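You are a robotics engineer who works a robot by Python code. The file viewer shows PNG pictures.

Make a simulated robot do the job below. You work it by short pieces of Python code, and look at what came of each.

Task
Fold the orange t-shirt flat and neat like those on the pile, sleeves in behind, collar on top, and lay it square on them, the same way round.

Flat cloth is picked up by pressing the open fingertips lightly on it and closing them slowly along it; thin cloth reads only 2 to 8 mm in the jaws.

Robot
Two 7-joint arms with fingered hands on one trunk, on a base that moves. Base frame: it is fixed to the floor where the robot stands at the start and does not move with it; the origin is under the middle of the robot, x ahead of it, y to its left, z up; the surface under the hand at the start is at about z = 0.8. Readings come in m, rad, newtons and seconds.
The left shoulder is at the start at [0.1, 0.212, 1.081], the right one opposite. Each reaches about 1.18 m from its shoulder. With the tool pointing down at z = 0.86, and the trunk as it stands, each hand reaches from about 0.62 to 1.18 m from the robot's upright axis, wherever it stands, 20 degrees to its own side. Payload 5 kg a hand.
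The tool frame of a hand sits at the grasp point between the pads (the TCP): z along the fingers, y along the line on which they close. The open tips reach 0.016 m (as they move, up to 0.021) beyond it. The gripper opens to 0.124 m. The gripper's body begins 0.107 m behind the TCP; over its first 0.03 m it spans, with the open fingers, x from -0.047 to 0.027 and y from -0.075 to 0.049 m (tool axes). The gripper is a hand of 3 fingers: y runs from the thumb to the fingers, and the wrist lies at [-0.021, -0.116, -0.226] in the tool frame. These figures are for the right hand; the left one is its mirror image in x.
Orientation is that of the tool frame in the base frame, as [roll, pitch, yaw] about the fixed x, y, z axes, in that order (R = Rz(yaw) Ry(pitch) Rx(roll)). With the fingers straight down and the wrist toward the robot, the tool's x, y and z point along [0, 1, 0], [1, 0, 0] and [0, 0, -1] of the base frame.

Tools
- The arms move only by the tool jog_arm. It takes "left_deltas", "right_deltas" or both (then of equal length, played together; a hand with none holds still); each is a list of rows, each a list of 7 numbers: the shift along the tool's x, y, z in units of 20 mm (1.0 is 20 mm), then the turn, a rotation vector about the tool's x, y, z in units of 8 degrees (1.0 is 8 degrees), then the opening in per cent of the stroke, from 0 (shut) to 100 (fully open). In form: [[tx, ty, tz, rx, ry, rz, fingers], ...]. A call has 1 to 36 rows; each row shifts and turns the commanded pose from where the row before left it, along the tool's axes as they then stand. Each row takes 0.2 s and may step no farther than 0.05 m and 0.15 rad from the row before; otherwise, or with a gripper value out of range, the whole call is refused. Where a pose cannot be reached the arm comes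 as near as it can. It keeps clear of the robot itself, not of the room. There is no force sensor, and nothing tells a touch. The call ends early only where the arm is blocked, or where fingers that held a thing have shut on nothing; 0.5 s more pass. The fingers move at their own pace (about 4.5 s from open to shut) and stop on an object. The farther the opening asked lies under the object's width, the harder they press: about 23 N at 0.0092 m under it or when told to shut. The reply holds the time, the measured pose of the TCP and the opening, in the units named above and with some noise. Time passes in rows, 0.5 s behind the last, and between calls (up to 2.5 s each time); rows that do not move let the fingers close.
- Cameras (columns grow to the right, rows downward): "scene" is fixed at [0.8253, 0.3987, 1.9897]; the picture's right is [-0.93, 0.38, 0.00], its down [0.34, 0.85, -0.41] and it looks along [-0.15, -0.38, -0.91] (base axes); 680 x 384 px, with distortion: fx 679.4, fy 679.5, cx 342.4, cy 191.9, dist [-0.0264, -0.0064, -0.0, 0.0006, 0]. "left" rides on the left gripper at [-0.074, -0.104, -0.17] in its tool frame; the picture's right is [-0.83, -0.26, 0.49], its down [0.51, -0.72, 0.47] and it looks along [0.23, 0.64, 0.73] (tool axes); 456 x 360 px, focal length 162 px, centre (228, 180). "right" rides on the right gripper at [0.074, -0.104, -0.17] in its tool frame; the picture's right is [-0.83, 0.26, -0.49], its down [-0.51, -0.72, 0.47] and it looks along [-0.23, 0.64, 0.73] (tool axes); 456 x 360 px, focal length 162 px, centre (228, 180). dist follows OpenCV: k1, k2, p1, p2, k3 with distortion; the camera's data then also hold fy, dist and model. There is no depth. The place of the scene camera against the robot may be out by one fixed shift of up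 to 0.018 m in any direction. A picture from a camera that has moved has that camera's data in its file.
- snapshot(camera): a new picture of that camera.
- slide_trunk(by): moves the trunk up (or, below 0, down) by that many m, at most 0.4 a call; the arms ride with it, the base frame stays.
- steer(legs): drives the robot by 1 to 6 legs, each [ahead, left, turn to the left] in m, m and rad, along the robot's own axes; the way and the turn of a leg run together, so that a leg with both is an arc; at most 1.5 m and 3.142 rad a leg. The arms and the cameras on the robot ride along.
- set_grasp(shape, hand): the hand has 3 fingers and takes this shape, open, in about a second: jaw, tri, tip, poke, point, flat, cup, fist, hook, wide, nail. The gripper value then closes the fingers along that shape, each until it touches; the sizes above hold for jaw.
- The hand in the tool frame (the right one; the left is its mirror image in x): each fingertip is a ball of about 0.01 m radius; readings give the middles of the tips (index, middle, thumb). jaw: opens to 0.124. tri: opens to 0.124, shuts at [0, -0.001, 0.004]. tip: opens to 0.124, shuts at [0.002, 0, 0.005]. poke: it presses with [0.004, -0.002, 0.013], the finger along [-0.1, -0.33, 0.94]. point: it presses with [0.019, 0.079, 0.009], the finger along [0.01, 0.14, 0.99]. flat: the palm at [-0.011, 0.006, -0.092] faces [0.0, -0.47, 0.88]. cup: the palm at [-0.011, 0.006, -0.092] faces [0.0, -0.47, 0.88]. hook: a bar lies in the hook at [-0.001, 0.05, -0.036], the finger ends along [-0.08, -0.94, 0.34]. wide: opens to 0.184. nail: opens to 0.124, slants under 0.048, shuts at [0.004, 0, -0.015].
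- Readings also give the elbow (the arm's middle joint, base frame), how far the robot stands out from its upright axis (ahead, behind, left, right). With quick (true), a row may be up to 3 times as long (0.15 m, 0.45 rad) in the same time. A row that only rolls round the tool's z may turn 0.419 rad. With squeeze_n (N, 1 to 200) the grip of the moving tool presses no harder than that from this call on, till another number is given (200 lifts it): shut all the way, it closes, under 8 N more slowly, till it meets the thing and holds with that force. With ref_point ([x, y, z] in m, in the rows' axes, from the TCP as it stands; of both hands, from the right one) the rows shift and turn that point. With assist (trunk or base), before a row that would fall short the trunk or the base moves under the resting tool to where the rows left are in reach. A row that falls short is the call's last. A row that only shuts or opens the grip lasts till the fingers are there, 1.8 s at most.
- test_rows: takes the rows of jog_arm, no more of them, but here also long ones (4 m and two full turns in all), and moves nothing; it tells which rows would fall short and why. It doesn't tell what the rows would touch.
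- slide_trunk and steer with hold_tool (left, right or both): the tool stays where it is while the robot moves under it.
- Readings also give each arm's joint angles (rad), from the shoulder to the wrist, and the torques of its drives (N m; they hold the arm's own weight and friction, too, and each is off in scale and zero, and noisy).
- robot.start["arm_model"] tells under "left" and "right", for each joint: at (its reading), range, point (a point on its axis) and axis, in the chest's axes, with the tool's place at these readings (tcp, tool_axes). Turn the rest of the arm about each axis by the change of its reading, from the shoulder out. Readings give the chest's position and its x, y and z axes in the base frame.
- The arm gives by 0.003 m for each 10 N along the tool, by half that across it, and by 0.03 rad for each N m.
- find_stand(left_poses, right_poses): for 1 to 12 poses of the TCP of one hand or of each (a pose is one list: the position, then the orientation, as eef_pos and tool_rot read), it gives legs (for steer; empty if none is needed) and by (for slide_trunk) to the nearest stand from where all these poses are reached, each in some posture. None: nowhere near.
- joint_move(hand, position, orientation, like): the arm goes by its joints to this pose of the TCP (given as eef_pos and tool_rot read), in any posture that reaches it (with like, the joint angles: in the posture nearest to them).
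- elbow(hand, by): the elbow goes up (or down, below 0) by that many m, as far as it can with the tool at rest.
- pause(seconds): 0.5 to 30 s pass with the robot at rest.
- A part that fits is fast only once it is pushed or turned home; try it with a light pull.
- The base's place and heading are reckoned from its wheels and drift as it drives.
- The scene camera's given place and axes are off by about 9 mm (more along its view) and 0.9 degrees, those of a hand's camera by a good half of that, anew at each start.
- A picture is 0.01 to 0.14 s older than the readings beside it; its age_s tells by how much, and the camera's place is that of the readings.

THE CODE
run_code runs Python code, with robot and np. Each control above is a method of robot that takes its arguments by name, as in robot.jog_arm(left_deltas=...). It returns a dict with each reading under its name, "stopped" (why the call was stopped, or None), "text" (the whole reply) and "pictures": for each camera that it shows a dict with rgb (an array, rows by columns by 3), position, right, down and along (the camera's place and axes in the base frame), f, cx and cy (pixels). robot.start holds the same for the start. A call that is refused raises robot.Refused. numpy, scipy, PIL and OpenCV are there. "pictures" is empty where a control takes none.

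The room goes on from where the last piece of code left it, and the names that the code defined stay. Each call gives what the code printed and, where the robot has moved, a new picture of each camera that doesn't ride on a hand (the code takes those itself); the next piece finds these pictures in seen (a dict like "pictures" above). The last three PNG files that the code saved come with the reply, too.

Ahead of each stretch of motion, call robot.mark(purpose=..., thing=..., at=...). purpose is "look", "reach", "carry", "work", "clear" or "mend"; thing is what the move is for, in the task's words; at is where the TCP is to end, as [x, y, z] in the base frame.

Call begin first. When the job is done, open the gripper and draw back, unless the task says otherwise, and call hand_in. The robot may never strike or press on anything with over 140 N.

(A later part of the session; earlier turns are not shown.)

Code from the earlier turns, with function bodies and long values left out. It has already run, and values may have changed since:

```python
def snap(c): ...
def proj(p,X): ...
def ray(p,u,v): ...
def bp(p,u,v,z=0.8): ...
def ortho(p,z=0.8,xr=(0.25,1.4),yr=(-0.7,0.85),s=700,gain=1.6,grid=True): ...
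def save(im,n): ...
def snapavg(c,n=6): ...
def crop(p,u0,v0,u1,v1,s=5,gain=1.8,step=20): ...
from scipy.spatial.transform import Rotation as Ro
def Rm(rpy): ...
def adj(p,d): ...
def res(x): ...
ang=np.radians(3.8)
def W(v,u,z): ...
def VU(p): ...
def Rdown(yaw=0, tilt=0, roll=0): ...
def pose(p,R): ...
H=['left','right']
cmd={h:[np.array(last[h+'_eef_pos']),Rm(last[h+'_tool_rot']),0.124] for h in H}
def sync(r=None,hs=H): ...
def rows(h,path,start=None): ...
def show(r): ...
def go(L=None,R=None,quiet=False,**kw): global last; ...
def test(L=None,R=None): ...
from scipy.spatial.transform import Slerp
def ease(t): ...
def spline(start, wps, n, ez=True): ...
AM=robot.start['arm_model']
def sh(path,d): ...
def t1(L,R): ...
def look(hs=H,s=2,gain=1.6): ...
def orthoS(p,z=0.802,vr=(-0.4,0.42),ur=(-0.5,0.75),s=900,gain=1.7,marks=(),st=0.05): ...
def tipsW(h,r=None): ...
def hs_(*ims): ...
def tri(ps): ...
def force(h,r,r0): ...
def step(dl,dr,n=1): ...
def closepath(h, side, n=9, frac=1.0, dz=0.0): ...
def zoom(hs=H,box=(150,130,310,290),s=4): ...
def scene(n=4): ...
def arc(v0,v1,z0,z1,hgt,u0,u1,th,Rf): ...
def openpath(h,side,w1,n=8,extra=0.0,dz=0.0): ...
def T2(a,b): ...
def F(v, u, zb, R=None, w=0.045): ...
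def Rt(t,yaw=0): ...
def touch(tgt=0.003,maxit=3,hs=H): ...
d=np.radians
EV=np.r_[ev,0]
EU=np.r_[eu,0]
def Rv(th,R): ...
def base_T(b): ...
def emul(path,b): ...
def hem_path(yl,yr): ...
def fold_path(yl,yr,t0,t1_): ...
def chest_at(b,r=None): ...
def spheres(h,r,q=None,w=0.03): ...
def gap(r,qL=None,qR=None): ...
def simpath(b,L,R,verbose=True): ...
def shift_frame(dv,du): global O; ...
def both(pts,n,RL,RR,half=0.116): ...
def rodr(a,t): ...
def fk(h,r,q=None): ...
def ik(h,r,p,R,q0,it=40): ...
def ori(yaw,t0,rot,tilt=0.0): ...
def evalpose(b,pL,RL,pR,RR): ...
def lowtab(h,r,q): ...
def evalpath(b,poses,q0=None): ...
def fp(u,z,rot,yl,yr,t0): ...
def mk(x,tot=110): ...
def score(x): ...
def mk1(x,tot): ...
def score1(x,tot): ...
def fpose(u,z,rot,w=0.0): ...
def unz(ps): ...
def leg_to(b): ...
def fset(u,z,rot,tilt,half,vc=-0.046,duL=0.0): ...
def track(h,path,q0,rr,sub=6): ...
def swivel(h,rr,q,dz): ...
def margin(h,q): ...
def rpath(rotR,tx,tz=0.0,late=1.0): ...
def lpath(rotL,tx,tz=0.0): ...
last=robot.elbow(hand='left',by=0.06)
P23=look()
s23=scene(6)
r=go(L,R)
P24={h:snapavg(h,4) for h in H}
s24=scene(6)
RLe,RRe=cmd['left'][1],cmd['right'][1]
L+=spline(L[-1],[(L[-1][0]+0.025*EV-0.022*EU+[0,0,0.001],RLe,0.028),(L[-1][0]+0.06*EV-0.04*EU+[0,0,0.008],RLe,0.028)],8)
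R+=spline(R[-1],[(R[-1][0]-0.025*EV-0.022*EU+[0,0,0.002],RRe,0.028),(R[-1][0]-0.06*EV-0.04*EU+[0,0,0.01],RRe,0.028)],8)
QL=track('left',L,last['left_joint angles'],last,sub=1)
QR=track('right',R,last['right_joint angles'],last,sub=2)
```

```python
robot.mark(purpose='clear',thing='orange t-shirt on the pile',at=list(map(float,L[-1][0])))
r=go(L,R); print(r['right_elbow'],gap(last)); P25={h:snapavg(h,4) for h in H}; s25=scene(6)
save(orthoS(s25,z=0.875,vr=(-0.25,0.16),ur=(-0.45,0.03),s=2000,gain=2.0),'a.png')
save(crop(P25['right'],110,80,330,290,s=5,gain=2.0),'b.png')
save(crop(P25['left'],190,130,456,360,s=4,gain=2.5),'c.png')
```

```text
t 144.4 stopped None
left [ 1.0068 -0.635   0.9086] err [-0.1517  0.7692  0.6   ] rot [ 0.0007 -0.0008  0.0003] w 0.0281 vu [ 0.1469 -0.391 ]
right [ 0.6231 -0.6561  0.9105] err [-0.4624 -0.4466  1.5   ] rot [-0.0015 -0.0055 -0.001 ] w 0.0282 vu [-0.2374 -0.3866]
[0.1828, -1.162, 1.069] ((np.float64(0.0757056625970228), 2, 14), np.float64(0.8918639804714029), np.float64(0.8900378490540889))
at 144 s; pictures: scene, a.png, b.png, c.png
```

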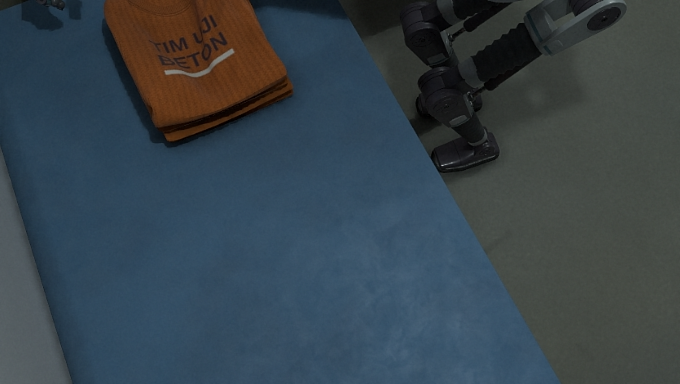

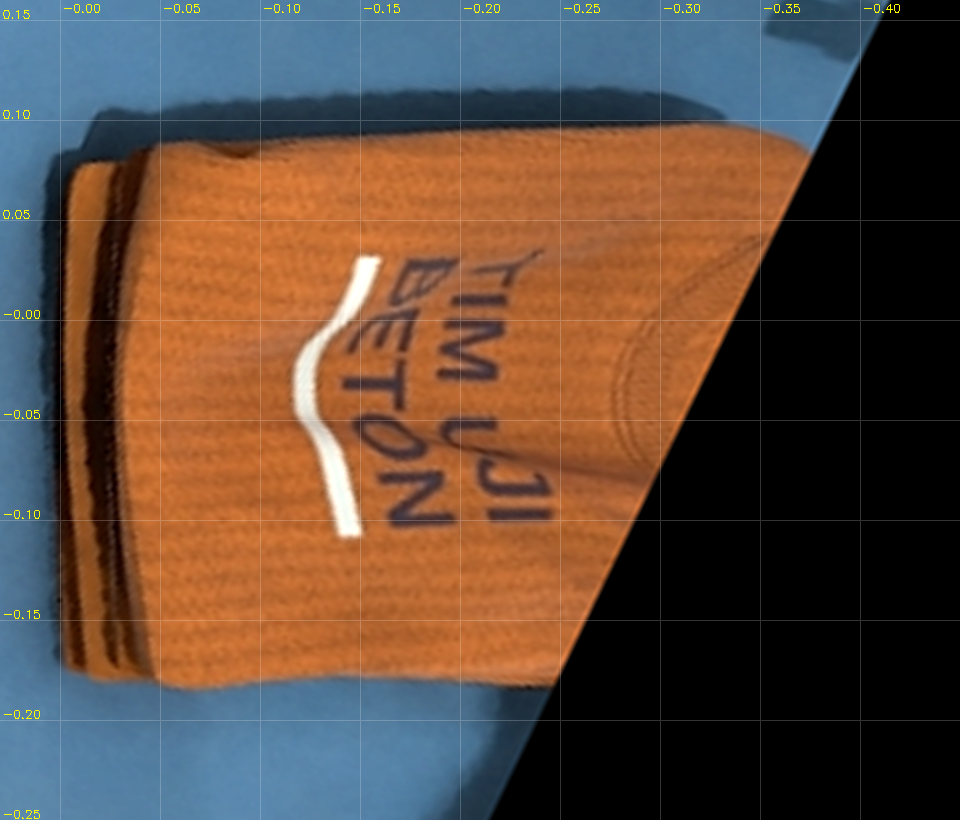

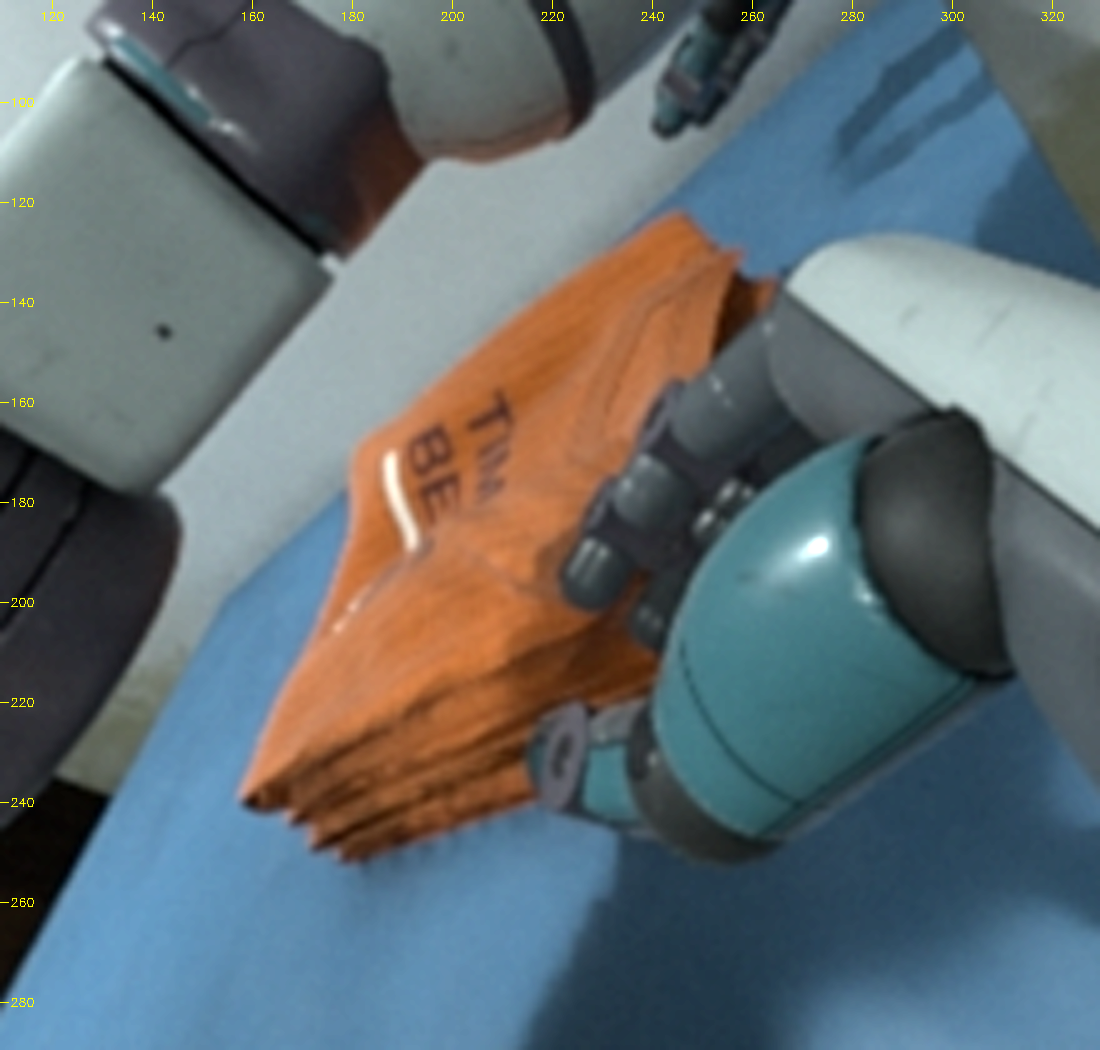

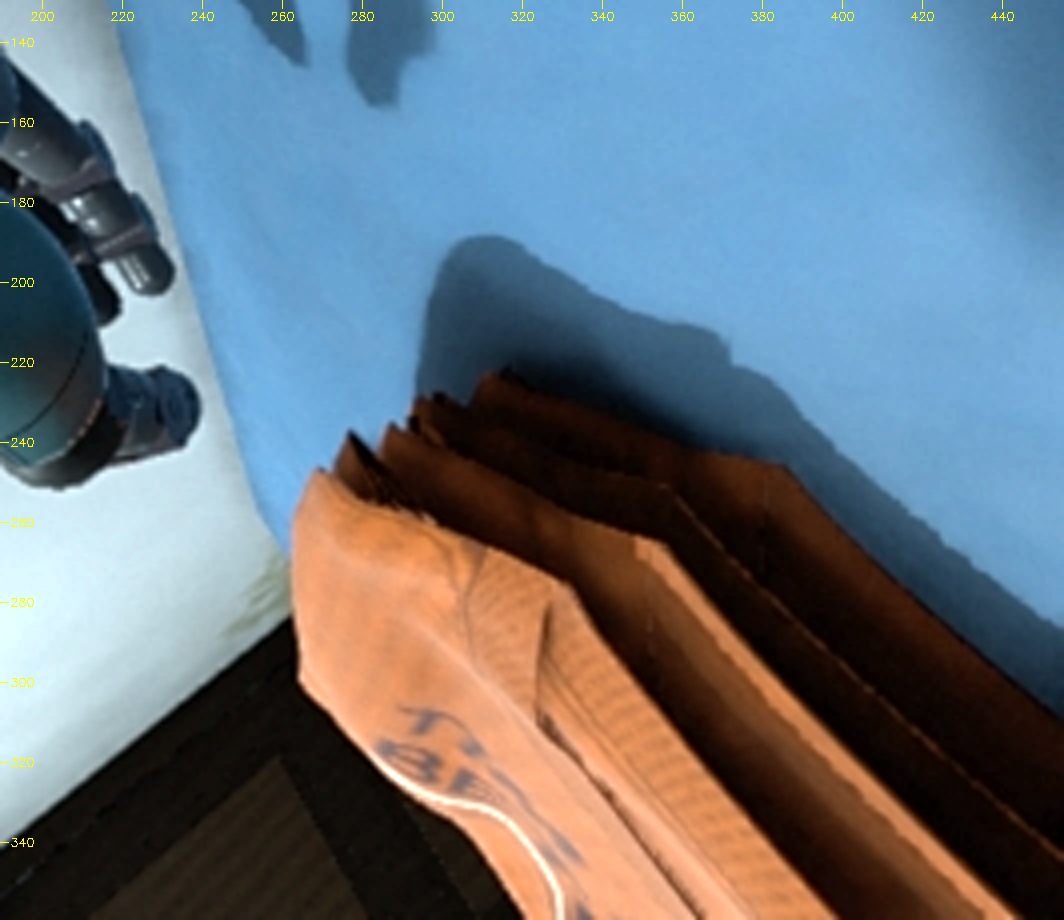

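```python
save(crop(s25,100,0,300,145,s=6,gain=2.4,step=10),'a.png')
save(crop(P25['right'],150,110,270,250,s=8,gain=2.0,step=10),'b.png')
save(crop(P25['left'],250,230,400,360,s=8,gain=2.0,step=10),'c.png')
```

```text
at 144 s; pictures: a.png, b.png, c.png
```

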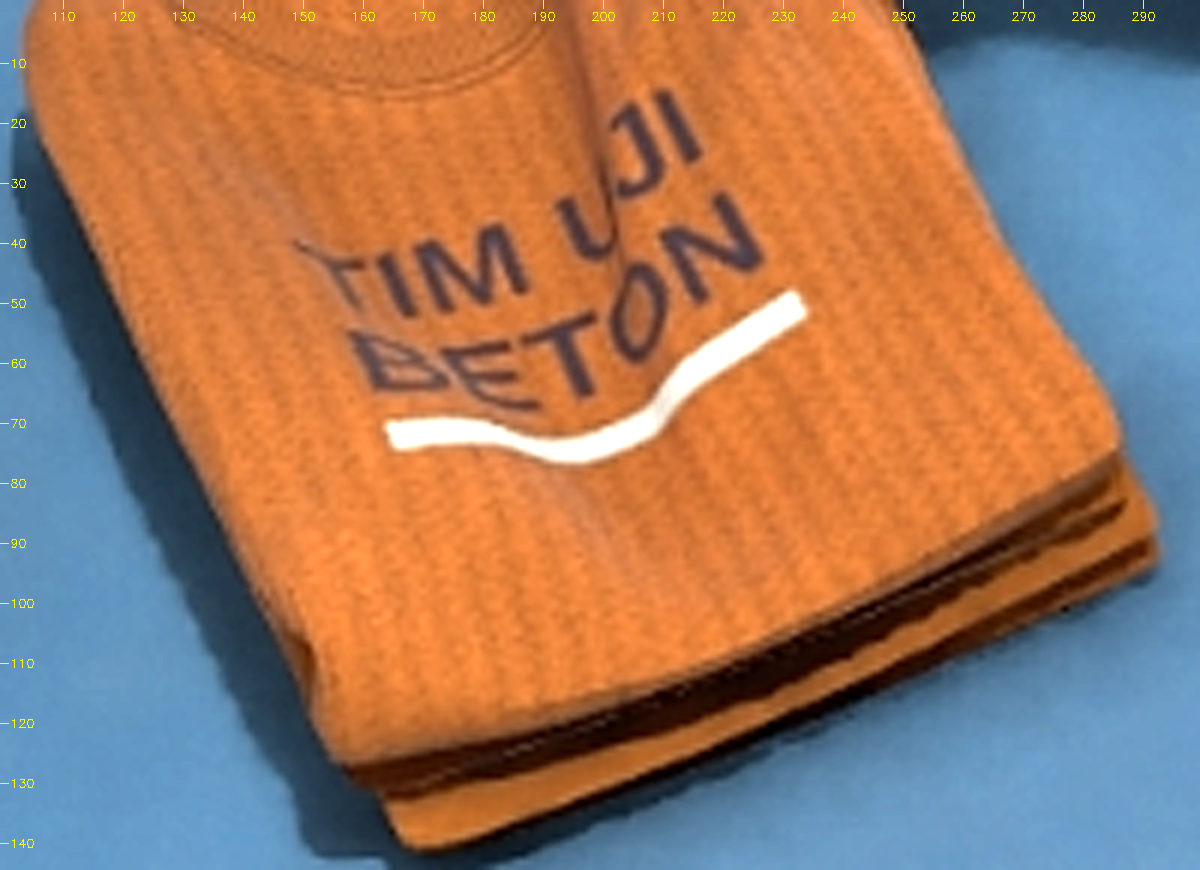

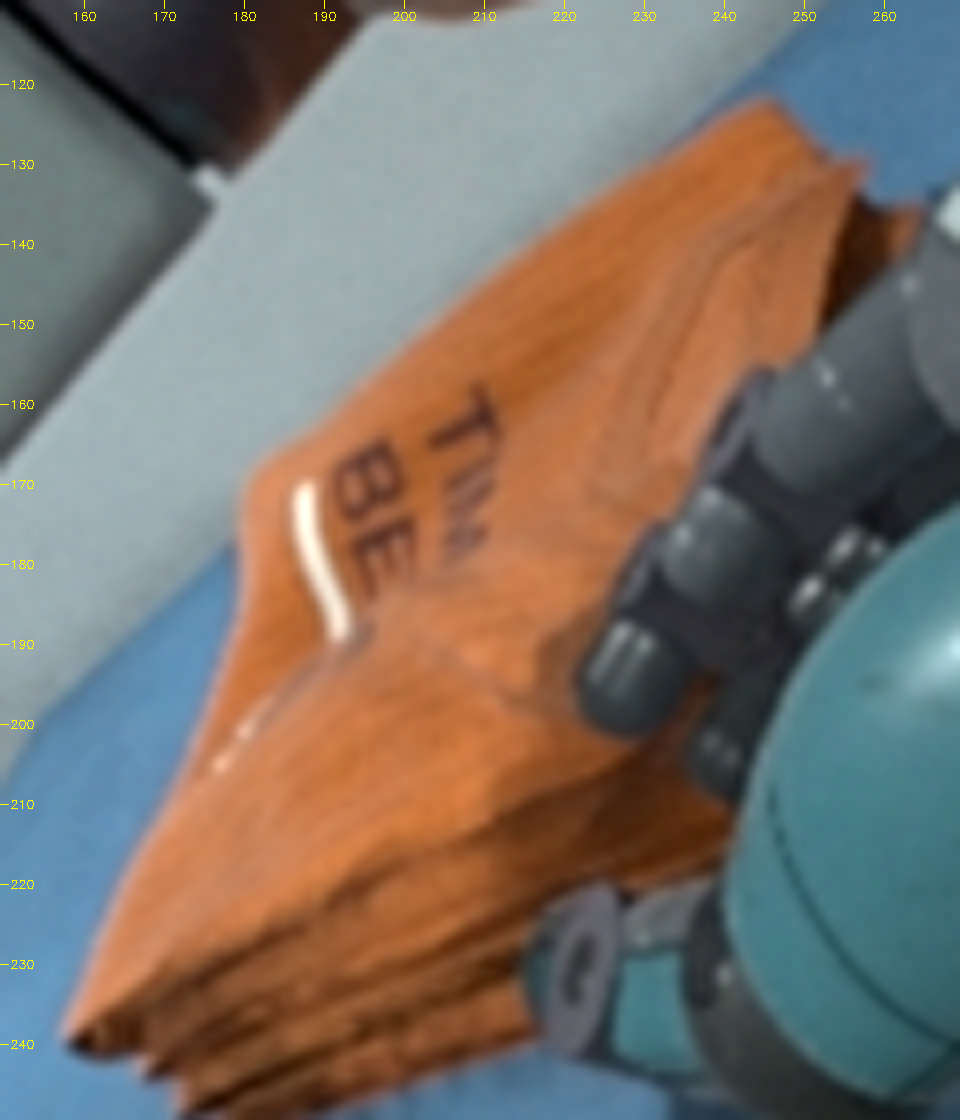

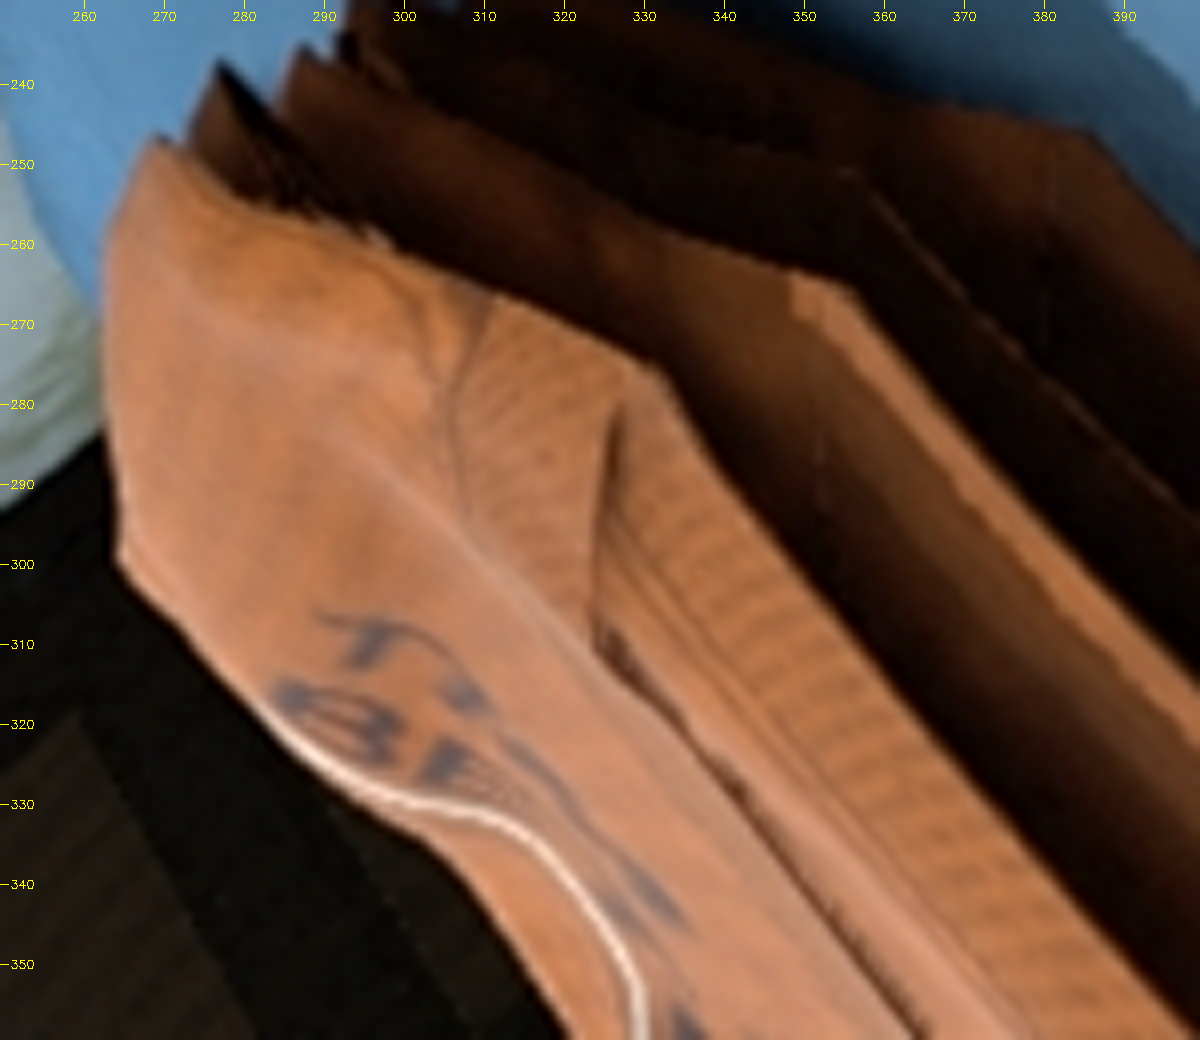

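```python
pr,pl=P25['right'],P25['left']
for n,a_,b_,c_ in [('bar far',(164.5,72),(187.7,170),(282,319.5)),('bar near',(232.5,50),(176.5,205.5),None),('T far top',(148.5,39.5),(208.7,158),(289.5,307)),('T foot',(158.5,50),(203.5,164.7),(293.5,312)),('B top far',(158,55.5),(194.5,165),(285,316)),('E foot',(189,67),(195.5,184),None),('fold near',(286.5,74.5),(157.5,239),None),('fold far',(154,125),(180,171),(264,299))]:
    print(n,'S+R',T2((s25,a_),(pr,b_)),'' if c_ is None else ('L+R',T2((pl,c_),(pr,b_))))
print('neck far',T2((pl,(331,275.5)),(pr,(257.5,130))),'pile neck far',T2((pl,(356,266)),(pr,(264.5,135.5))),'shoulder far',T2((pl,(269,246.5)),(pr,(245.5,121.5))))
print('pile top neck (P24L+P23L)',T2((P24['left'],(289.5,191.5)),(pl,(356,266))),T2((P23['left'],(310,156)),(pl,(356,266))))
print('pile top shoulder',T2((P23['left'],(258.5,160)),(pl,(287,235.5))))
print('hem far corner',T2((P23['left'],(245,172)),(pl,(277,237))))
```

```text
bar far S+R (array([ 0.0315, -0.1306,  0.9081]), array([0.2, 0.1])) ('L+R', (array([ 0.0303, -0.1314,  0.9081]), array([0.1, 0. ])))
bar near S+R (array([-0.1052, -0.1298,  0.8953]), array([0.5, 0.4])) 
T far top S+R (array([ 0.0336, -0.2256,  0.893 ]), array([1. , 0.6])) ('L+R', (array([ 0.0364, -0.2214,  0.8908]), array([0., 0.])))
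T foot S+R (array([ 0.0248, -0.1974,  0.8895]), array([0.3, 0.2])) ('L+R', (array([ 0.0283, -0.1938,  0.8875]), array([0.2, 0.1])))
B top far S+R (array([ 0.0293, -0.171 ,  0.9071]), array([0.9, 0.6])) ('L+R', (array([ 0.0319, -0.1662,  0.9032]), array([1. , 0.6])))
E foot S+R (array([-0.0159, -0.1474,  0.8716]), array([0.2, 0.1])) 
fold near S+R (array([-0.178 , -0.044 ,  0.8795]), array([0.7, 0.5])) 
fold far S+R (array([ 0.0903, -0.0359,  0.9051]), array([2.1, 0.9])) ('L+R', (array([ 0.0816, -0.0512,  0.9125]), array([1.1, 0.8])))
neck far (array([ 0.0331, -0.3918,  0.8638]), array([1.6, 0.5])) pile neck far (array([ 0.027 , -0.3974,  0.843 ]), array([1.3, 0.4])) shoulder far (array([ 0.0902, -0.3638,  0.8842]), array([0., 0.]))
pile top neck (P24L+P23L) (array([ 0.0266, -0.395 ,  0.8411]), array([0.4, 0.5])) (array([ 0.0268, -0.3951,  0.8411]), array([0.5, 0.6]))
pile top shoulder (array([ 0.0895, -0.3576,  0.8553]), array([0.4, 0.4]))
hem far corner (array([ 0.1038, -0.3327,  0.8645]), array([3.1, 3.2]))
at 144 s; pictures: none, as the robot has not moved
```

```python
RF=Rdown(ang+d(-10),-0.47)
PALM=np.array([0.011,0.006,-0.092])
def palm(v,u,z,R=None,w=0.124): R=RF if R is None else R; return (W(v,u,z)-R@PALM,R,w)
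L=spline(cmd['left'],[(W(0.13,-0.37,0.97),Rv(d(-15),cmd['left'][1]),0.05),(W(0.05,-0.25,1.0),ori(-15,0,25,-0.35),0.09),palm(-0.07,-0.11,1.06)],20)
Rpark=ori(12,0,15,-0.1)
R=spline(cmd['right'],[(W(-0.25,-0.39,0.97),Rv(d(-15),cmd['right'][1]),0.05),(W(-0.22,-0.44,1.1),Rpark,0.124)],20)
print(t1(L,R))
QL=track('left',L,last['left_joint angles'],last,sub=2); QR=track('right',R,last['right_joint angles'],last,sub=3)
print([fk('right',last,q)[2][3].round(2).tolist() for q in QR[1::3]],[round(q[5],2) for q in QR[1::3]],min(margin('right',x) for x in QR),np.abs(np.diff(QR,axis=0)).max())
print([fk('left',last,q)[2][3].round(2).tolist() for q in QL[1::3]],min(margin('left',x) for x in QL),min(gap(last,a,b)[0][0] for a,b in zip(QL,QR)))
P_=[palm(-0.07,-0.11,0.875),palm(-0.07,-0.2,0.875),palm(-0.07,-0.3,0.875)]
Q2=track('left',P_,QL[-1],last)
for q in Q2: print(q.round(2),fk('left',last,q)[2][3].round(2),fk('left',last,q)[2][5].round(2),gap(last,q,QR[-1]))
print(t1(L+P_,R+[R[-1]]*3))
```

```text
every row is in reach
[[0.18, -1.16, 1.09], [0.18, -1.15, 1.17], [0.18, -1.11, 1.29], [0.17, -1.04, 1.4], [0.15, -0.96, 1.47], [0.14, -0.9, 1.51], [0.14, -0.87, 1.52]] [np.float64(0.03), np.float64(-0.02), np.float64(0.01), np.float64(0.12), np.float64(0.22), np.float64(0.28), np.float64(0.3)] (np.float64(-0.82), 1) 0.2138466895389448
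[[0.63, -0.49, 1.09], [0.67, -0.41, 1.12], [0.69, -0.26, 1.12], [0.66, -0.11, 1.09], [0.62, -0.02, 1.06], [0.57, 0.05, 1.04], [0.53, 0.09, 1.03]] (np.float64(0.09), 6) 0.08904653839884555
[ 1.68  1.06 -1.35  2.34  0.12 -1.33  1.45] [0.5  0.09 0.95] [ 0.6  -0.34  0.94] ((np.float64(0.29816840832788266), 17, 16), np.float64(0.8087459913158376), np.float64(1.1224986040215748))
[ 1.71  0.84 -1.36  2.27  0.1  -1.49  1.44] [0.57 0.01 0.92] [ 0.61 -0.43  0.94] ((np.float64(0.2323980019379622), 17, 16), np.float64(0.8087459911417026), np.float64(1.1224986040215748))
[ 1.74  0.6  -1.38  2.14  0.08 -1.59  1.44] [ 0.62 -0.09  0.9 ] [ 0.62 -0.53  0.94] ((np.float64(0.17618033067499925), 6, 16), np.float64(0.8087459911426934), np.float64(1.1224986040215748))
every row is in reach
at 144 s; pictures: scene
```

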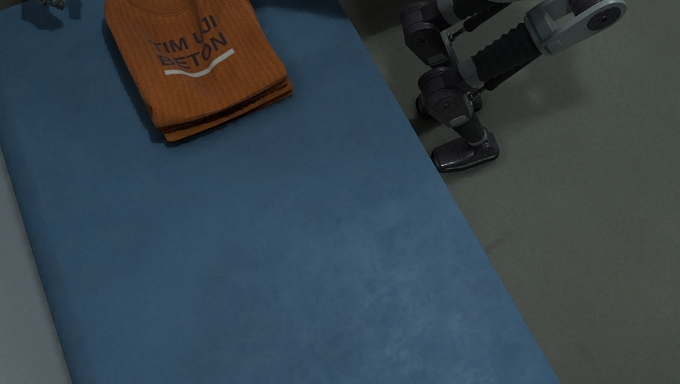

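```python
import inspect
s26=scene(6)
save(crop(s26,0,0,680,384,s=2,gain=1.5,step=40),'a.png')
c=proj(s26,W(-0.04,-0.2,0.86)); print(c)
u0=int(c[0])-110; v0=max(0,int(c[1])-95)
save(crop(s26,u0,v0,min(680,u0+220),v0+190,s=5,gain=1.5),'b.png')
P26={h:snapavg(h,4) for h in H}
save(hs_(*[crop(P26[h],0,0,456,360,s=2,gain=1.5,step=40) for h in H]),'c.png')
print(last['text'])
```

```text
[192.5148  46.0919]
time: 144.4
left_eef_pos: [1.0068, -0.635, 0.9086]
left_tool_rot: [-2.452, -1.128, 0.941]
left_grip_width: 0.0281
left_shape: jaw
left_fingertips: [[-0.0081, 0.0244, 0.006], [0.0166, 0.0229, 0.0033], [-0.0008, -0.0238, 0.0027]]
left_joint angles: [2.192, -0.342, -1.761, 0.356, 0.641, -1.785, 0.173]
left_joint torques: [51.5, -0.98, 4.08, -1.44, -1.17, 0.02, 0.25]
left_elbow: [0.609, -0.5299, 1.0629]
right_eef_pos: [0.6231, -0.6561, 0.9105]
right_tool_rot: [-2.856, -1.34, 1.23]
right_grip_width: 0.0282
right_shape: jaw
right_fingertips: [[0.0093, 0.0237, 0.0048], [-0.0159, 0.024, 0.0048], [0.0, -0.0249, 0.0036]]
right_joint angles: [2.26, 1.384, -1.981, 2.344, 0.695, 0.058, 2.105]
right_joint torques: [17.59, -0.98, 15.05, 2.18, -0.08, 1.29, -0.34]
right_elbow: [0.1828, -1.162, 1.069]
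left joints allow a turn about the tool's z of: [0.175, -0.349]
right joints allow a turn about the tool's z of: [0.0, -6.109]
trunk travel left (down, up): [-0.266, 0.298]
robot x, y, heading: [0.074, -0.4581, -0.165]
stands out: [1.03, 0.3, 0.3, 0.76]
chest position: [0.158, -0.473, 1.0894]
chest axes: [[0.792, -0.1321, -0.5961], [0.1644, 0.9864, -0.0001], [0.588, -0.098, 0.8029]]
at 144 s; pictures: a.png, b.png, c.png
```

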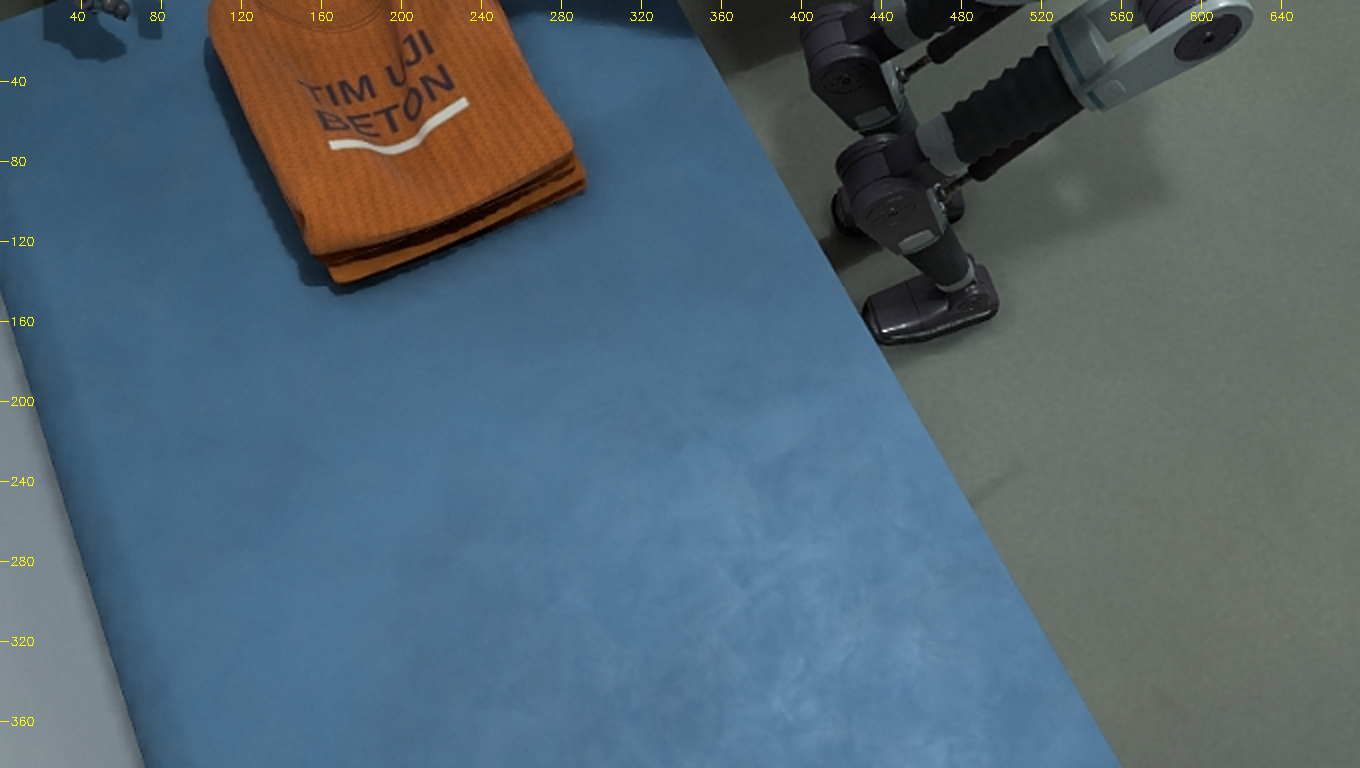

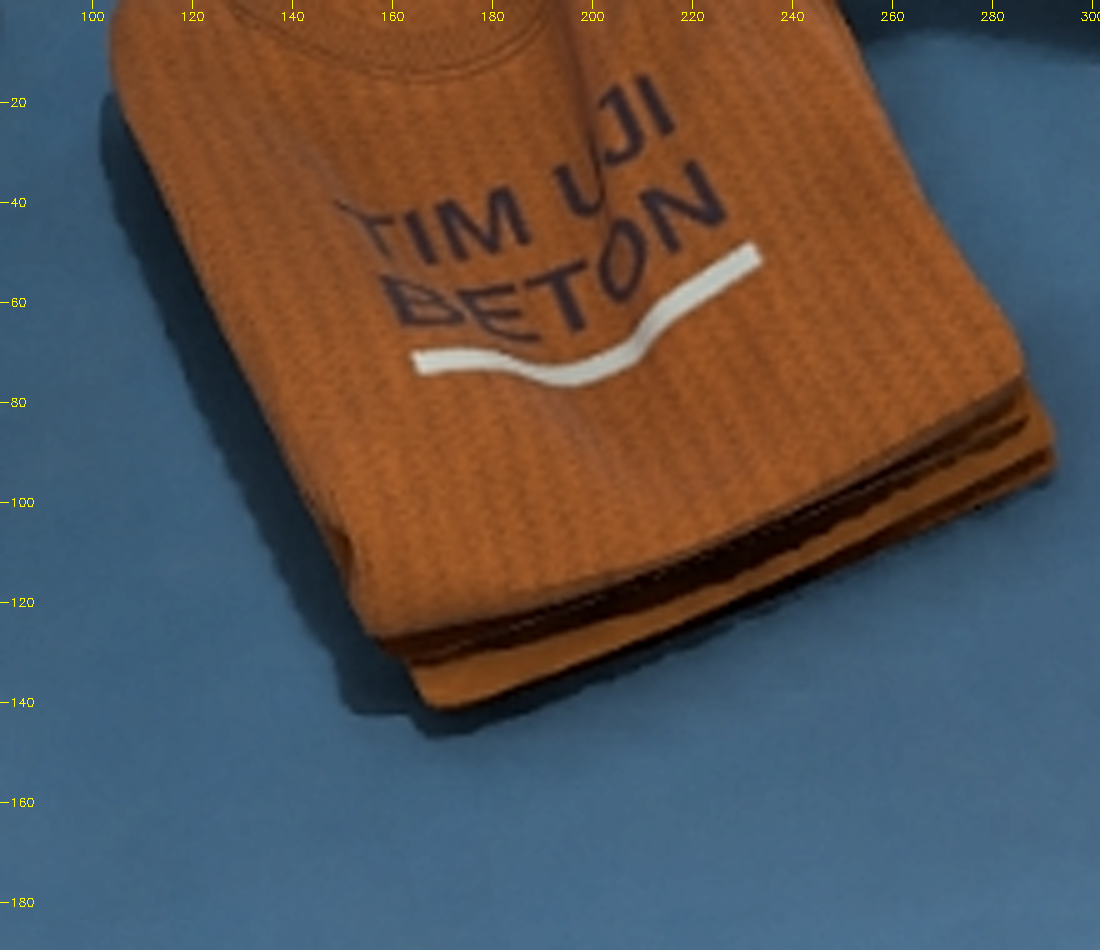

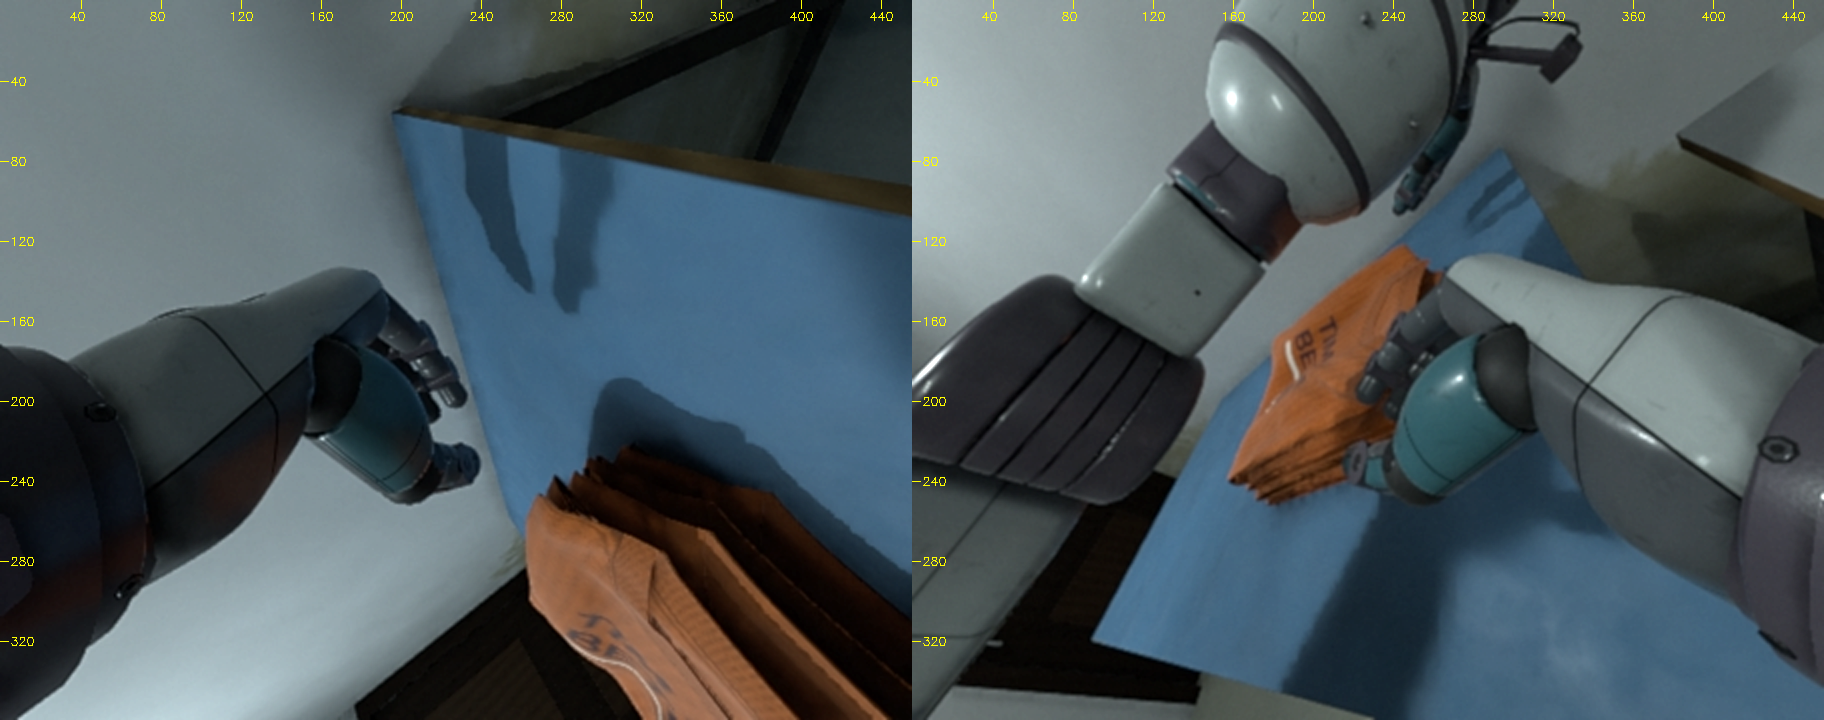

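```python
qL=np.array(last['left_joint angles']); qR=np.array(last['right_joint angles'])
print(np.array(AM['right']['range']).T); print(np.array(AM['left']['range']).T)
print(PALM, RF)
Rr0=cmd['right'][1]
def rep(h,path,q0,rr=None):
    rr=rr or last
    qs=track(h,path,q0,rr)
    mm=min(margin(h,q) for q in qs)
    el=np.array([fk(h,rr,q)[2][3] for q in qs])
    dq=np.abs(np.diff([q0]+qs,axis=0)).max()
    return qs,mm,el,dq
for name,tgt in [('up',[(W(-0.25,-0.41,1.08),Rr0,0.124)]),
   ('upback',[(W(-0.33,-0.43,1.08),Rr0,0.124)]),
   ('unroll50',[(W(-0.30,-0.43,1.08),Rv(d(-25),Rr0),0.124)]),
   ('unroll30',[(W(-0.30,-0.45,1.08),Rv(d(-45),Rr0),0.124)]),
   ('unroll30b',[(W(-0.30,-0.50,1.05),Rv(d(-45),Rr0),0.124)]),
   ('unroll10',[(W(-0.30,-0.52,1.05),Rv(d(-65),Rr0),0.124)]),
   ('unroll10low',[(W(-0.28,-0.52,0.98),Rv(d(-65),Rr0),0.124)]),
   ]:
    path=spline(tuple(cmd['right']),tgt,16)
    qs,mm,el,dq=rep('right',path,qR)
    print(name,mm,'dq',round(dq,2),'elbow z',el[:,2].min().round(2),el[-1].round(2),qs[-1].round(2), 'toolz',tgt[-1][1][:,2].round(2))
```

```text
[[-1.1519 -0.4014 -2.5656  0.0349 -2.8623 -2.0071 -3.002 ]
 [ 2.9671  2.5656  2.5656  2.5133  2.8623  2.0071  3.002 ]]
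[[-1.1519 -0.4014 -2.5656  0.0349 -2.8623 -2.0071 -3.002 ]
 [ 2.9671  2.5656  2.5656  2.5133  2.8623  2.0071  3.002 ]]
[ 0.011  0.006 -0.092] [[ 0.108   0.8864  0.4502]
 [ 0.9942 -0.0963 -0.0489]
 [ 0.      0.4529 -0.8916]]
up (np.float64(-0.61), 1) dq 0.13 elbow z 1.07 [ 0.13 -1.14  1.23] [ 3.58  1.23 -2.99  2.39  0.55  0.19  2.66] toolz [ 0.05  0.98 -0.21]
upback (np.float64(-1.19), 1) dq 0.24 elbow z 1.07 [ 0.03 -1.12  1.25] [ 4.16  1.17 -3.6   2.5   0.52  0.31  2.65] toolz [ 0.05  0.98 -0.21]
unroll50 (np.float64(-0.96), 1) dq 0.22 elbow z 1.07 [ 0.07 -1.02  1.41] [ 3.93  0.79 -3.3   2.46  0.62  0.27  2.52] toolz [ 0.06  0.79 -0.6 ]
unroll30 (np.float64(-0.98), 1) dq 0.25 elbow z 1.08 [ 0.07 -0.91  1.5 ] [ 3.95  0.5  -3.28  2.45  0.61  0.26  2.45] toolz [ 0.07  0.54 -0.84]
unroll30b (np.float64(-0.96), 1) dq 0.26 elbow z 1.08 [ 0.07 -0.95  1.47] [ 3.93  0.59 -3.39  2.41  0.48  0.27  2.43] toolz [ 0.07  0.54 -0.84]
unroll10 (np.float64(-0.96), 1) dq 0.29 elbow z 1.08 [ 0.08 -0.85  1.52] [ 3.93  0.35 -3.35  2.44  0.49  0.16  2.34] toolz [ 0.1   0.22 -0.97]
unroll10low (np.float64(-0.8), 1) dq 0.26 elbow z 1.08 [ 0.14 -0.93  1.49] [ 3.77  0.51 -3.29  2.47  0.51 -0.06  2.23] toolz [ 0.1   0.22 -0.97]
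at 144 s; pictures: none, as the robot has not moved
```

```python
rng=np.random.default_rng(0); res=[]
for i in range(250):
    v=rng.uniform(-0.33,0.0); u=rng.uniform(-0.6,-0.44); z=rng.uniform(0.98,1.12)
    rv=rng.uniform(-1,1,3)*np.array([0.7,0.5,0.9])
    Rn=Ro.from_rotvec(rv).as_matrix()@Rr0
    path=spline(tuple(cmd['right']),[(W(v,u,z),Rn,0.124)],8)
    qs=track('right',path,qR,last,sub=4)
    mm=min(margin('right',q)[0] for q in qs)
    if mm<0.12: continue
    el=np.array([fk('right',last,q)[2][3] for q in qs])
    res.append((np.abs(qs[-1]-qR).sum(),v,u,z,rv,mm,el[:,2].min(),el[-1],qs[-1],Rn))
res.sort(key=lambda a:a[0])
for a in res[:20]: print('%.2f v%.2f u%.2f z%.2f'%a[:4],a[4].round(2),a[5],round(a[6],2),a[7].round(2),a[8].round(2),a[9][:,2].round(2))
```

```text
1.11 v-0.20 u-0.45 z1.06 [ 0.11 -0.31  0.05] 0.18 1.07 [ 0.17 -1.16  1.1 ] [ 2.54  1.41 -2.04  2.19  0.57  0.36  2.27] [ 0.05  0.99 -0.09]
1.23 v-0.10 u-0.51 z1.08 [ 0.03 -0.04 -0.38] 0.18 1.07 [ 0.19 -1.16  1.1 ] [ 2.45  1.36 -1.77  2.18  0.84 -0.24  2.3 ] [ 0.42  0.89 -0.18]
1.28 v-0.20 u-0.46 z1.04 [ 0.54  0.08 -0.14] 0.18 1.06 [ 0.16 -1.16  1.06] [ 2.13  1.44 -1.75  2.28  1.22  0.32  2.09] [0.18 0.94 0.3 ]
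1.35 v-0.01 u-0.59 z1.09 [-0.03 -0.37 -0.24] 0.2 1.07 [ 0.26 -1.15  1.12] [ 2.49  1.21 -1.94  1.76  0.68  0.28  2.19] [ 0.35  0.92 -0.17]
1.42 v-0.22 u-0.51 z0.99 [ 0.69  0.15 -0.07] 0.19 1.06 [ 0.14 -1.16  1.06] [ 2.23  1.47 -2.02  2.19  0.96  0.59  2.41] [0.13 0.88 0.45]
1.43 v-0.13 u-0.58 z1.03 [ 0.5  -0.03 -0.29] 0.19 1.07 [ 0.16 -1.16  1.07] [ 2.17  1.44 -1.79  2.06  1.17  0.38  2.12] [0.33 0.9  0.28]
1.44 v-0.07 u-0.53 z0.99 [-0.44 -0.41 -0.3 ] 0.18 1.07 [ 0.22 -1.16  1.07] [ 2.15  1.31 -1.6   2.09  0.39 -0.18  2.03] [ 0.46  0.74 -0.49]
1.45 v-0.14 u-0.48 z1.10 [ 0.51  0.26 -0.27] 0.18 1.07 [ 0.18 -1.16  1.08] [ 2.22  1.4  -1.6   2.24  1.08 -0.04  2.53] [0.32 0.92 0.23]
1.51 v-0.23 u-0.48 z1.08 [ 0.59  0.27 -0.2 ] 0.14 1.07 [ 0.08 -1.16  1.07] [ 2.58  1.6  -2.07  2.37  0.76  0.14  2.81] [0.26 0.91 0.33]
1.66 v-0.24 u-0.48 z1.06 [ 0.56 -0.05 -0.17] 0.17 1.06 [ 0.1  -1.16  1.07] [ 2.1   1.55 -1.74  2.34  1.28  0.42  1.95] [0.21 0.92 0.34]
1.72 v-0.13 u-0.57 z1.07 [-0.68 -0.39 -0.61] 0.12 1.07 [ 0.15 -1.16  1.1 ] [ 2.49  1.45 -1.73  2.37  0.43 -0.72  2.  ] [ 0.68  0.44 -0.58]
1.89 v-0.11 u-0.50 z0.98 [-0.   -0.17 -0.27] 0.18 1.02 [ 0.19 -1.16  1.02] [ 1.67  1.35 -1.17  2.14  0.76 -0.05  2.03] [ 0.34  0.92 -0.18]
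1.91 v-0.32 u-0.48 z1.09 [ 0.65 -0.46  0.56] 0.19 1.08 [ 0.2  -1.16  1.08] [ 2.38  1.34 -2.06  2.06  0.65  1.24  2.26] [-0.52  0.8   0.3 ]
1.96 v-0.06 u-0.56 z1.10 [-0.45 -0.02 -0.66] 0.17 1.07 [ 0.23 -1.15  1.17] [ 2.78  1.23 -1.94  2.15  0.88 -0.79  2.13] [ 0.59  0.56 -0.57]
1.99 v-0.13 u-0.59 z1.07 [ 0.48 -0.21  0.04] 0.2 1.08 [ 0.22 -1.16  1.09] [ 2.43  1.31 -2.05  1.81  0.76  0.8   2.44] [0.   0.96 0.27]
2.02 v-0.19 u-0.48 z1.08 [ 0.6  -0.39  0.41] 0.2 1.07 [ 0.28 -1.14  1.08] [ 2.3   1.18 -1.97  1.86  0.75  1.1   2.29] [-0.38  0.87  0.31]
2.04 v-0.25 u-0.48 z1.09 [ 0.48 -0.36  0.45] 0.19 1.08 [ 0.22 -1.16  1.1 ] [ 2.46  1.3  -2.08  1.99  0.62  1.03  2.35] [-0.39  0.9   0.2 ]
2.06 v-0.04 u-0.55 z1.05 [ 0.13  0.22 -0.63] 0.18 1.06 [ 0.23 -1.15  1.08] [ 2.2   1.28 -1.49  2.11  0.85 -0.53  2.53] [ 0.59  0.79 -0.17]
2.08 v-0.10 u-0.55 z1.00 [ 0.24 -0.14 -0.31] 0.19 1.05 [ 0.19 -1.16  1.05] [ 1.95  1.37 -1.52  2.04  1.22  0.22  1.79] [0.35 0.93 0.05]
2.09 v-0.09 u-0.51 z0.99 [ 0.48 -0.08 -0.19] 0.2 1.03 [ 0.24 -1.15  1.03] [ 1.96  1.26 -1.64  1.98  1.16  0.44  1.99] [0.23 0.94 0.27]
at 144 s; pictures: none, as the robot has not moved
```

```python
def RFh(hd,tl=0.0,roll=0.0): return Rdown(ang+d(hd),-0.49+d(tl),d(roll))
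for hd in [-10,-45,-60,-75,-90]:
    Rp=RFh(hd,3)
    n=Rp@np.array([0,-0.47,0.88]); f=Rp@np.array([0,0.88,0.47])
    hov=palm(0.05,-0.14,1.03,Rp)
    mid=(W(0.13,-0.37,1.03),Slerp([0,1],Ro.from_matrix([cmd['left'][1],Rp]))(0.2).as_matrix(),0.06)
    path=spline(tuple(cmd['left']),[mid,hov],22)
    qs,mm,el,dq=rep('left',path,qL)
    p2=[palm(0.05,-0.14,0.87,Rp),palm(0.05,-0.14,0.95,Rp),palm(-0.135,-0.14,0.95,Rp),palm(-0.135,-0.14,0.87,Rp)]
    qs2,mm2,el2,dq2=rep('left',p2,qs[-1])
    print(hd,'n',n.round(2),'f',f.round(2),mm,round(dq,2),el[-1].round(2),qs[-1].round(2))
    print('    ',mm2,el2.round(2).tolist(),qs2[0].round(2),qs2[-1].round(2))
```

```text
-10 n [-0.05  0.01 -1.  ] f [ 0.99 -0.11 -0.05] (np.float64(0.08), 6) 0.13 [0.57 0.04 1.01] [ 1.96  0.93 -1.21  2.08  0.52 -1.33  1.19]
     (np.float64(0.01), 4) [[0.55, 0.04, 0.94], [0.56, 0.04, 0.98], [0.54, 0.07, 0.97], [0.52, 0.07, 0.93]] [ 1.74  0.93 -1.31  2.03  0.24 -1.19  1.34] [ 1.67  0.99 -1.39  2.46  0.09 -1.52  1.49]
-45 n [-0.04  0.03 -1.  ] f [ 0.75 -0.66 -0.05] (np.float64(0.09), 2) 0.13 [0.53 0.08 0.99] [ 1.82  1.03 -1.04  1.98  1.06 -0.81  0.44]
     (np.float64(0.08), 4) [[0.51, 0.08, 0.93], [0.52, 0.08, 0.96], [0.45, 0.13, 0.97], [0.44, 0.13, 0.94]] [ 1.59  1.02 -1.1   1.93  0.81 -0.6   0.51] [ 1.4   1.17 -1.06  2.39  0.43 -0.76  0.9 ]
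-60 n [-0.03  0.04 -1.  ] f [ 0.55 -0.83 -0.05] (np.float64(0.1), 2) 0.13 [0.53 0.07 0.98] [ 1.76  1.01 -0.94  1.88  1.47 -0.79 -0.06]
     (np.float64(0.16), 4) [[0.51, 0.08, 0.92], [0.52, 0.08, 0.95], [0.44, 0.14, 0.97], [0.43, 0.14, 0.94]] [ 1.56  1.   -1.02  1.84  1.39 -0.56 -0.17] [ 1.38  1.2  -1.    2.31  0.87 -0.55  0.4 ]
-75 n [-0.02  0.05 -1.  ] f [ 0.32 -0.94 -0.05] (np.float64(0.1), 2) 0.12 [0.54 0.05 0.95] [ 1.7   0.94 -0.82  1.76  1.78 -0.94 -0.48]
     (np.float64(0.26), 4) [[0.51, 0.05, 0.89], [0.53, 0.06, 0.92], [0.44, 0.14, 0.96], [0.43, 0.13, 0.93]] [ 1.48  0.92 -0.85  1.72  1.78 -0.78 -0.69] [ 1.35  1.18 -0.92  2.21  1.5  -0.55 -0.3 ]
-90 n [-0.    0.05 -1.  ] f [ 0.07 -0.99 -0.05] (np.float64(0.11), 2) 0.11 [0.56 0.02 0.93] [ 1.69  0.85 -0.75  1.62  1.97 -1.17 -0.78]
     (np.float64(0.37), 4) [[0.53, 0.02, 0.87], [0.55, 0.03, 0.9], [0.46, 0.12, 0.92], [0.44, 0.11, 0.9]] [ 1.48  0.84 -0.77  1.58  1.95 -1.06 -0.99] [ 1.28  1.09 -0.78  2.11  1.86 -0.79 -0.76]
at 144 s; pictures: none, as the robot has not moved
```

```python
robot.mark(purpose='clear',thing='orange t-shirt',at=[1.007,-0.635,1.04])
last=robot.slide_trunk(by=0.13); print(last['text']); sync()
s27=scene(4)
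P27={h:snapavg(h,4) for h in H}
save(hs_(*[crop(P27[h],0,0,456,360,s=2,gain=1.5,step=40) for h in H]),'c.png')
```

```text
time: 146.7
left_eef_pos: [1.0037, -0.634, 1.1056]
left_tool_rot: [-2.643, -1.157, 1.112]
left_grip_width: 0.0281
left_shape: jaw
left_fingertips: [[-0.0081, 0.0244, 0.006], [0.0166, 0.0229, 0.0033], [-0.0008, -0.0238, 0.0027]]
left_joint angles: [2.119, -0.412, -1.503, 0.194, 0.356, -1.724, 0.094]
left_joint torques: [50.97, -0.23, 1.4, 2.02, -1.24, 0.3, 0.16]
left_elbow: [0.5679, -0.5551, 1.2142]
right_eef_pos: [0.6232, -0.6568, 1.0389]
right_tool_rot: [-2.847, -1.34, 1.223]
right_grip_width: 0.0282
right_shape: jaw
right_fingertips: [[0.0093, 0.0237, 0.0048], [-0.0159, 0.024, 0.0048], [0.0, -0.0249, 0.0036]]
right_joint angles: [2.227, 1.346, -2.047, 2.3, 0.67, 0.077, 2.166]
right_joint torques: [20.31, -3.34, 14.97, 1.75, 0.04, 1.26, -0.33]
right_elbow: [0.179, -1.157, 1.2031]
trunk travel left (down, up): [-0.396, 0.168]
robot x, y, heading: [0.074, -0.4581, -0.165]
stands out: [1.03, 0.27, 0.3, 0.76]
chest position: [0.1359, -0.4695, 1.2108]
chest axes: [[0.8542, -0.1423, -0.5001], [0.1645, 0.9864, 0.0002], [0.4933, -0.0824, 0.866]]
at 147 s; pictures: scene, c.png
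```

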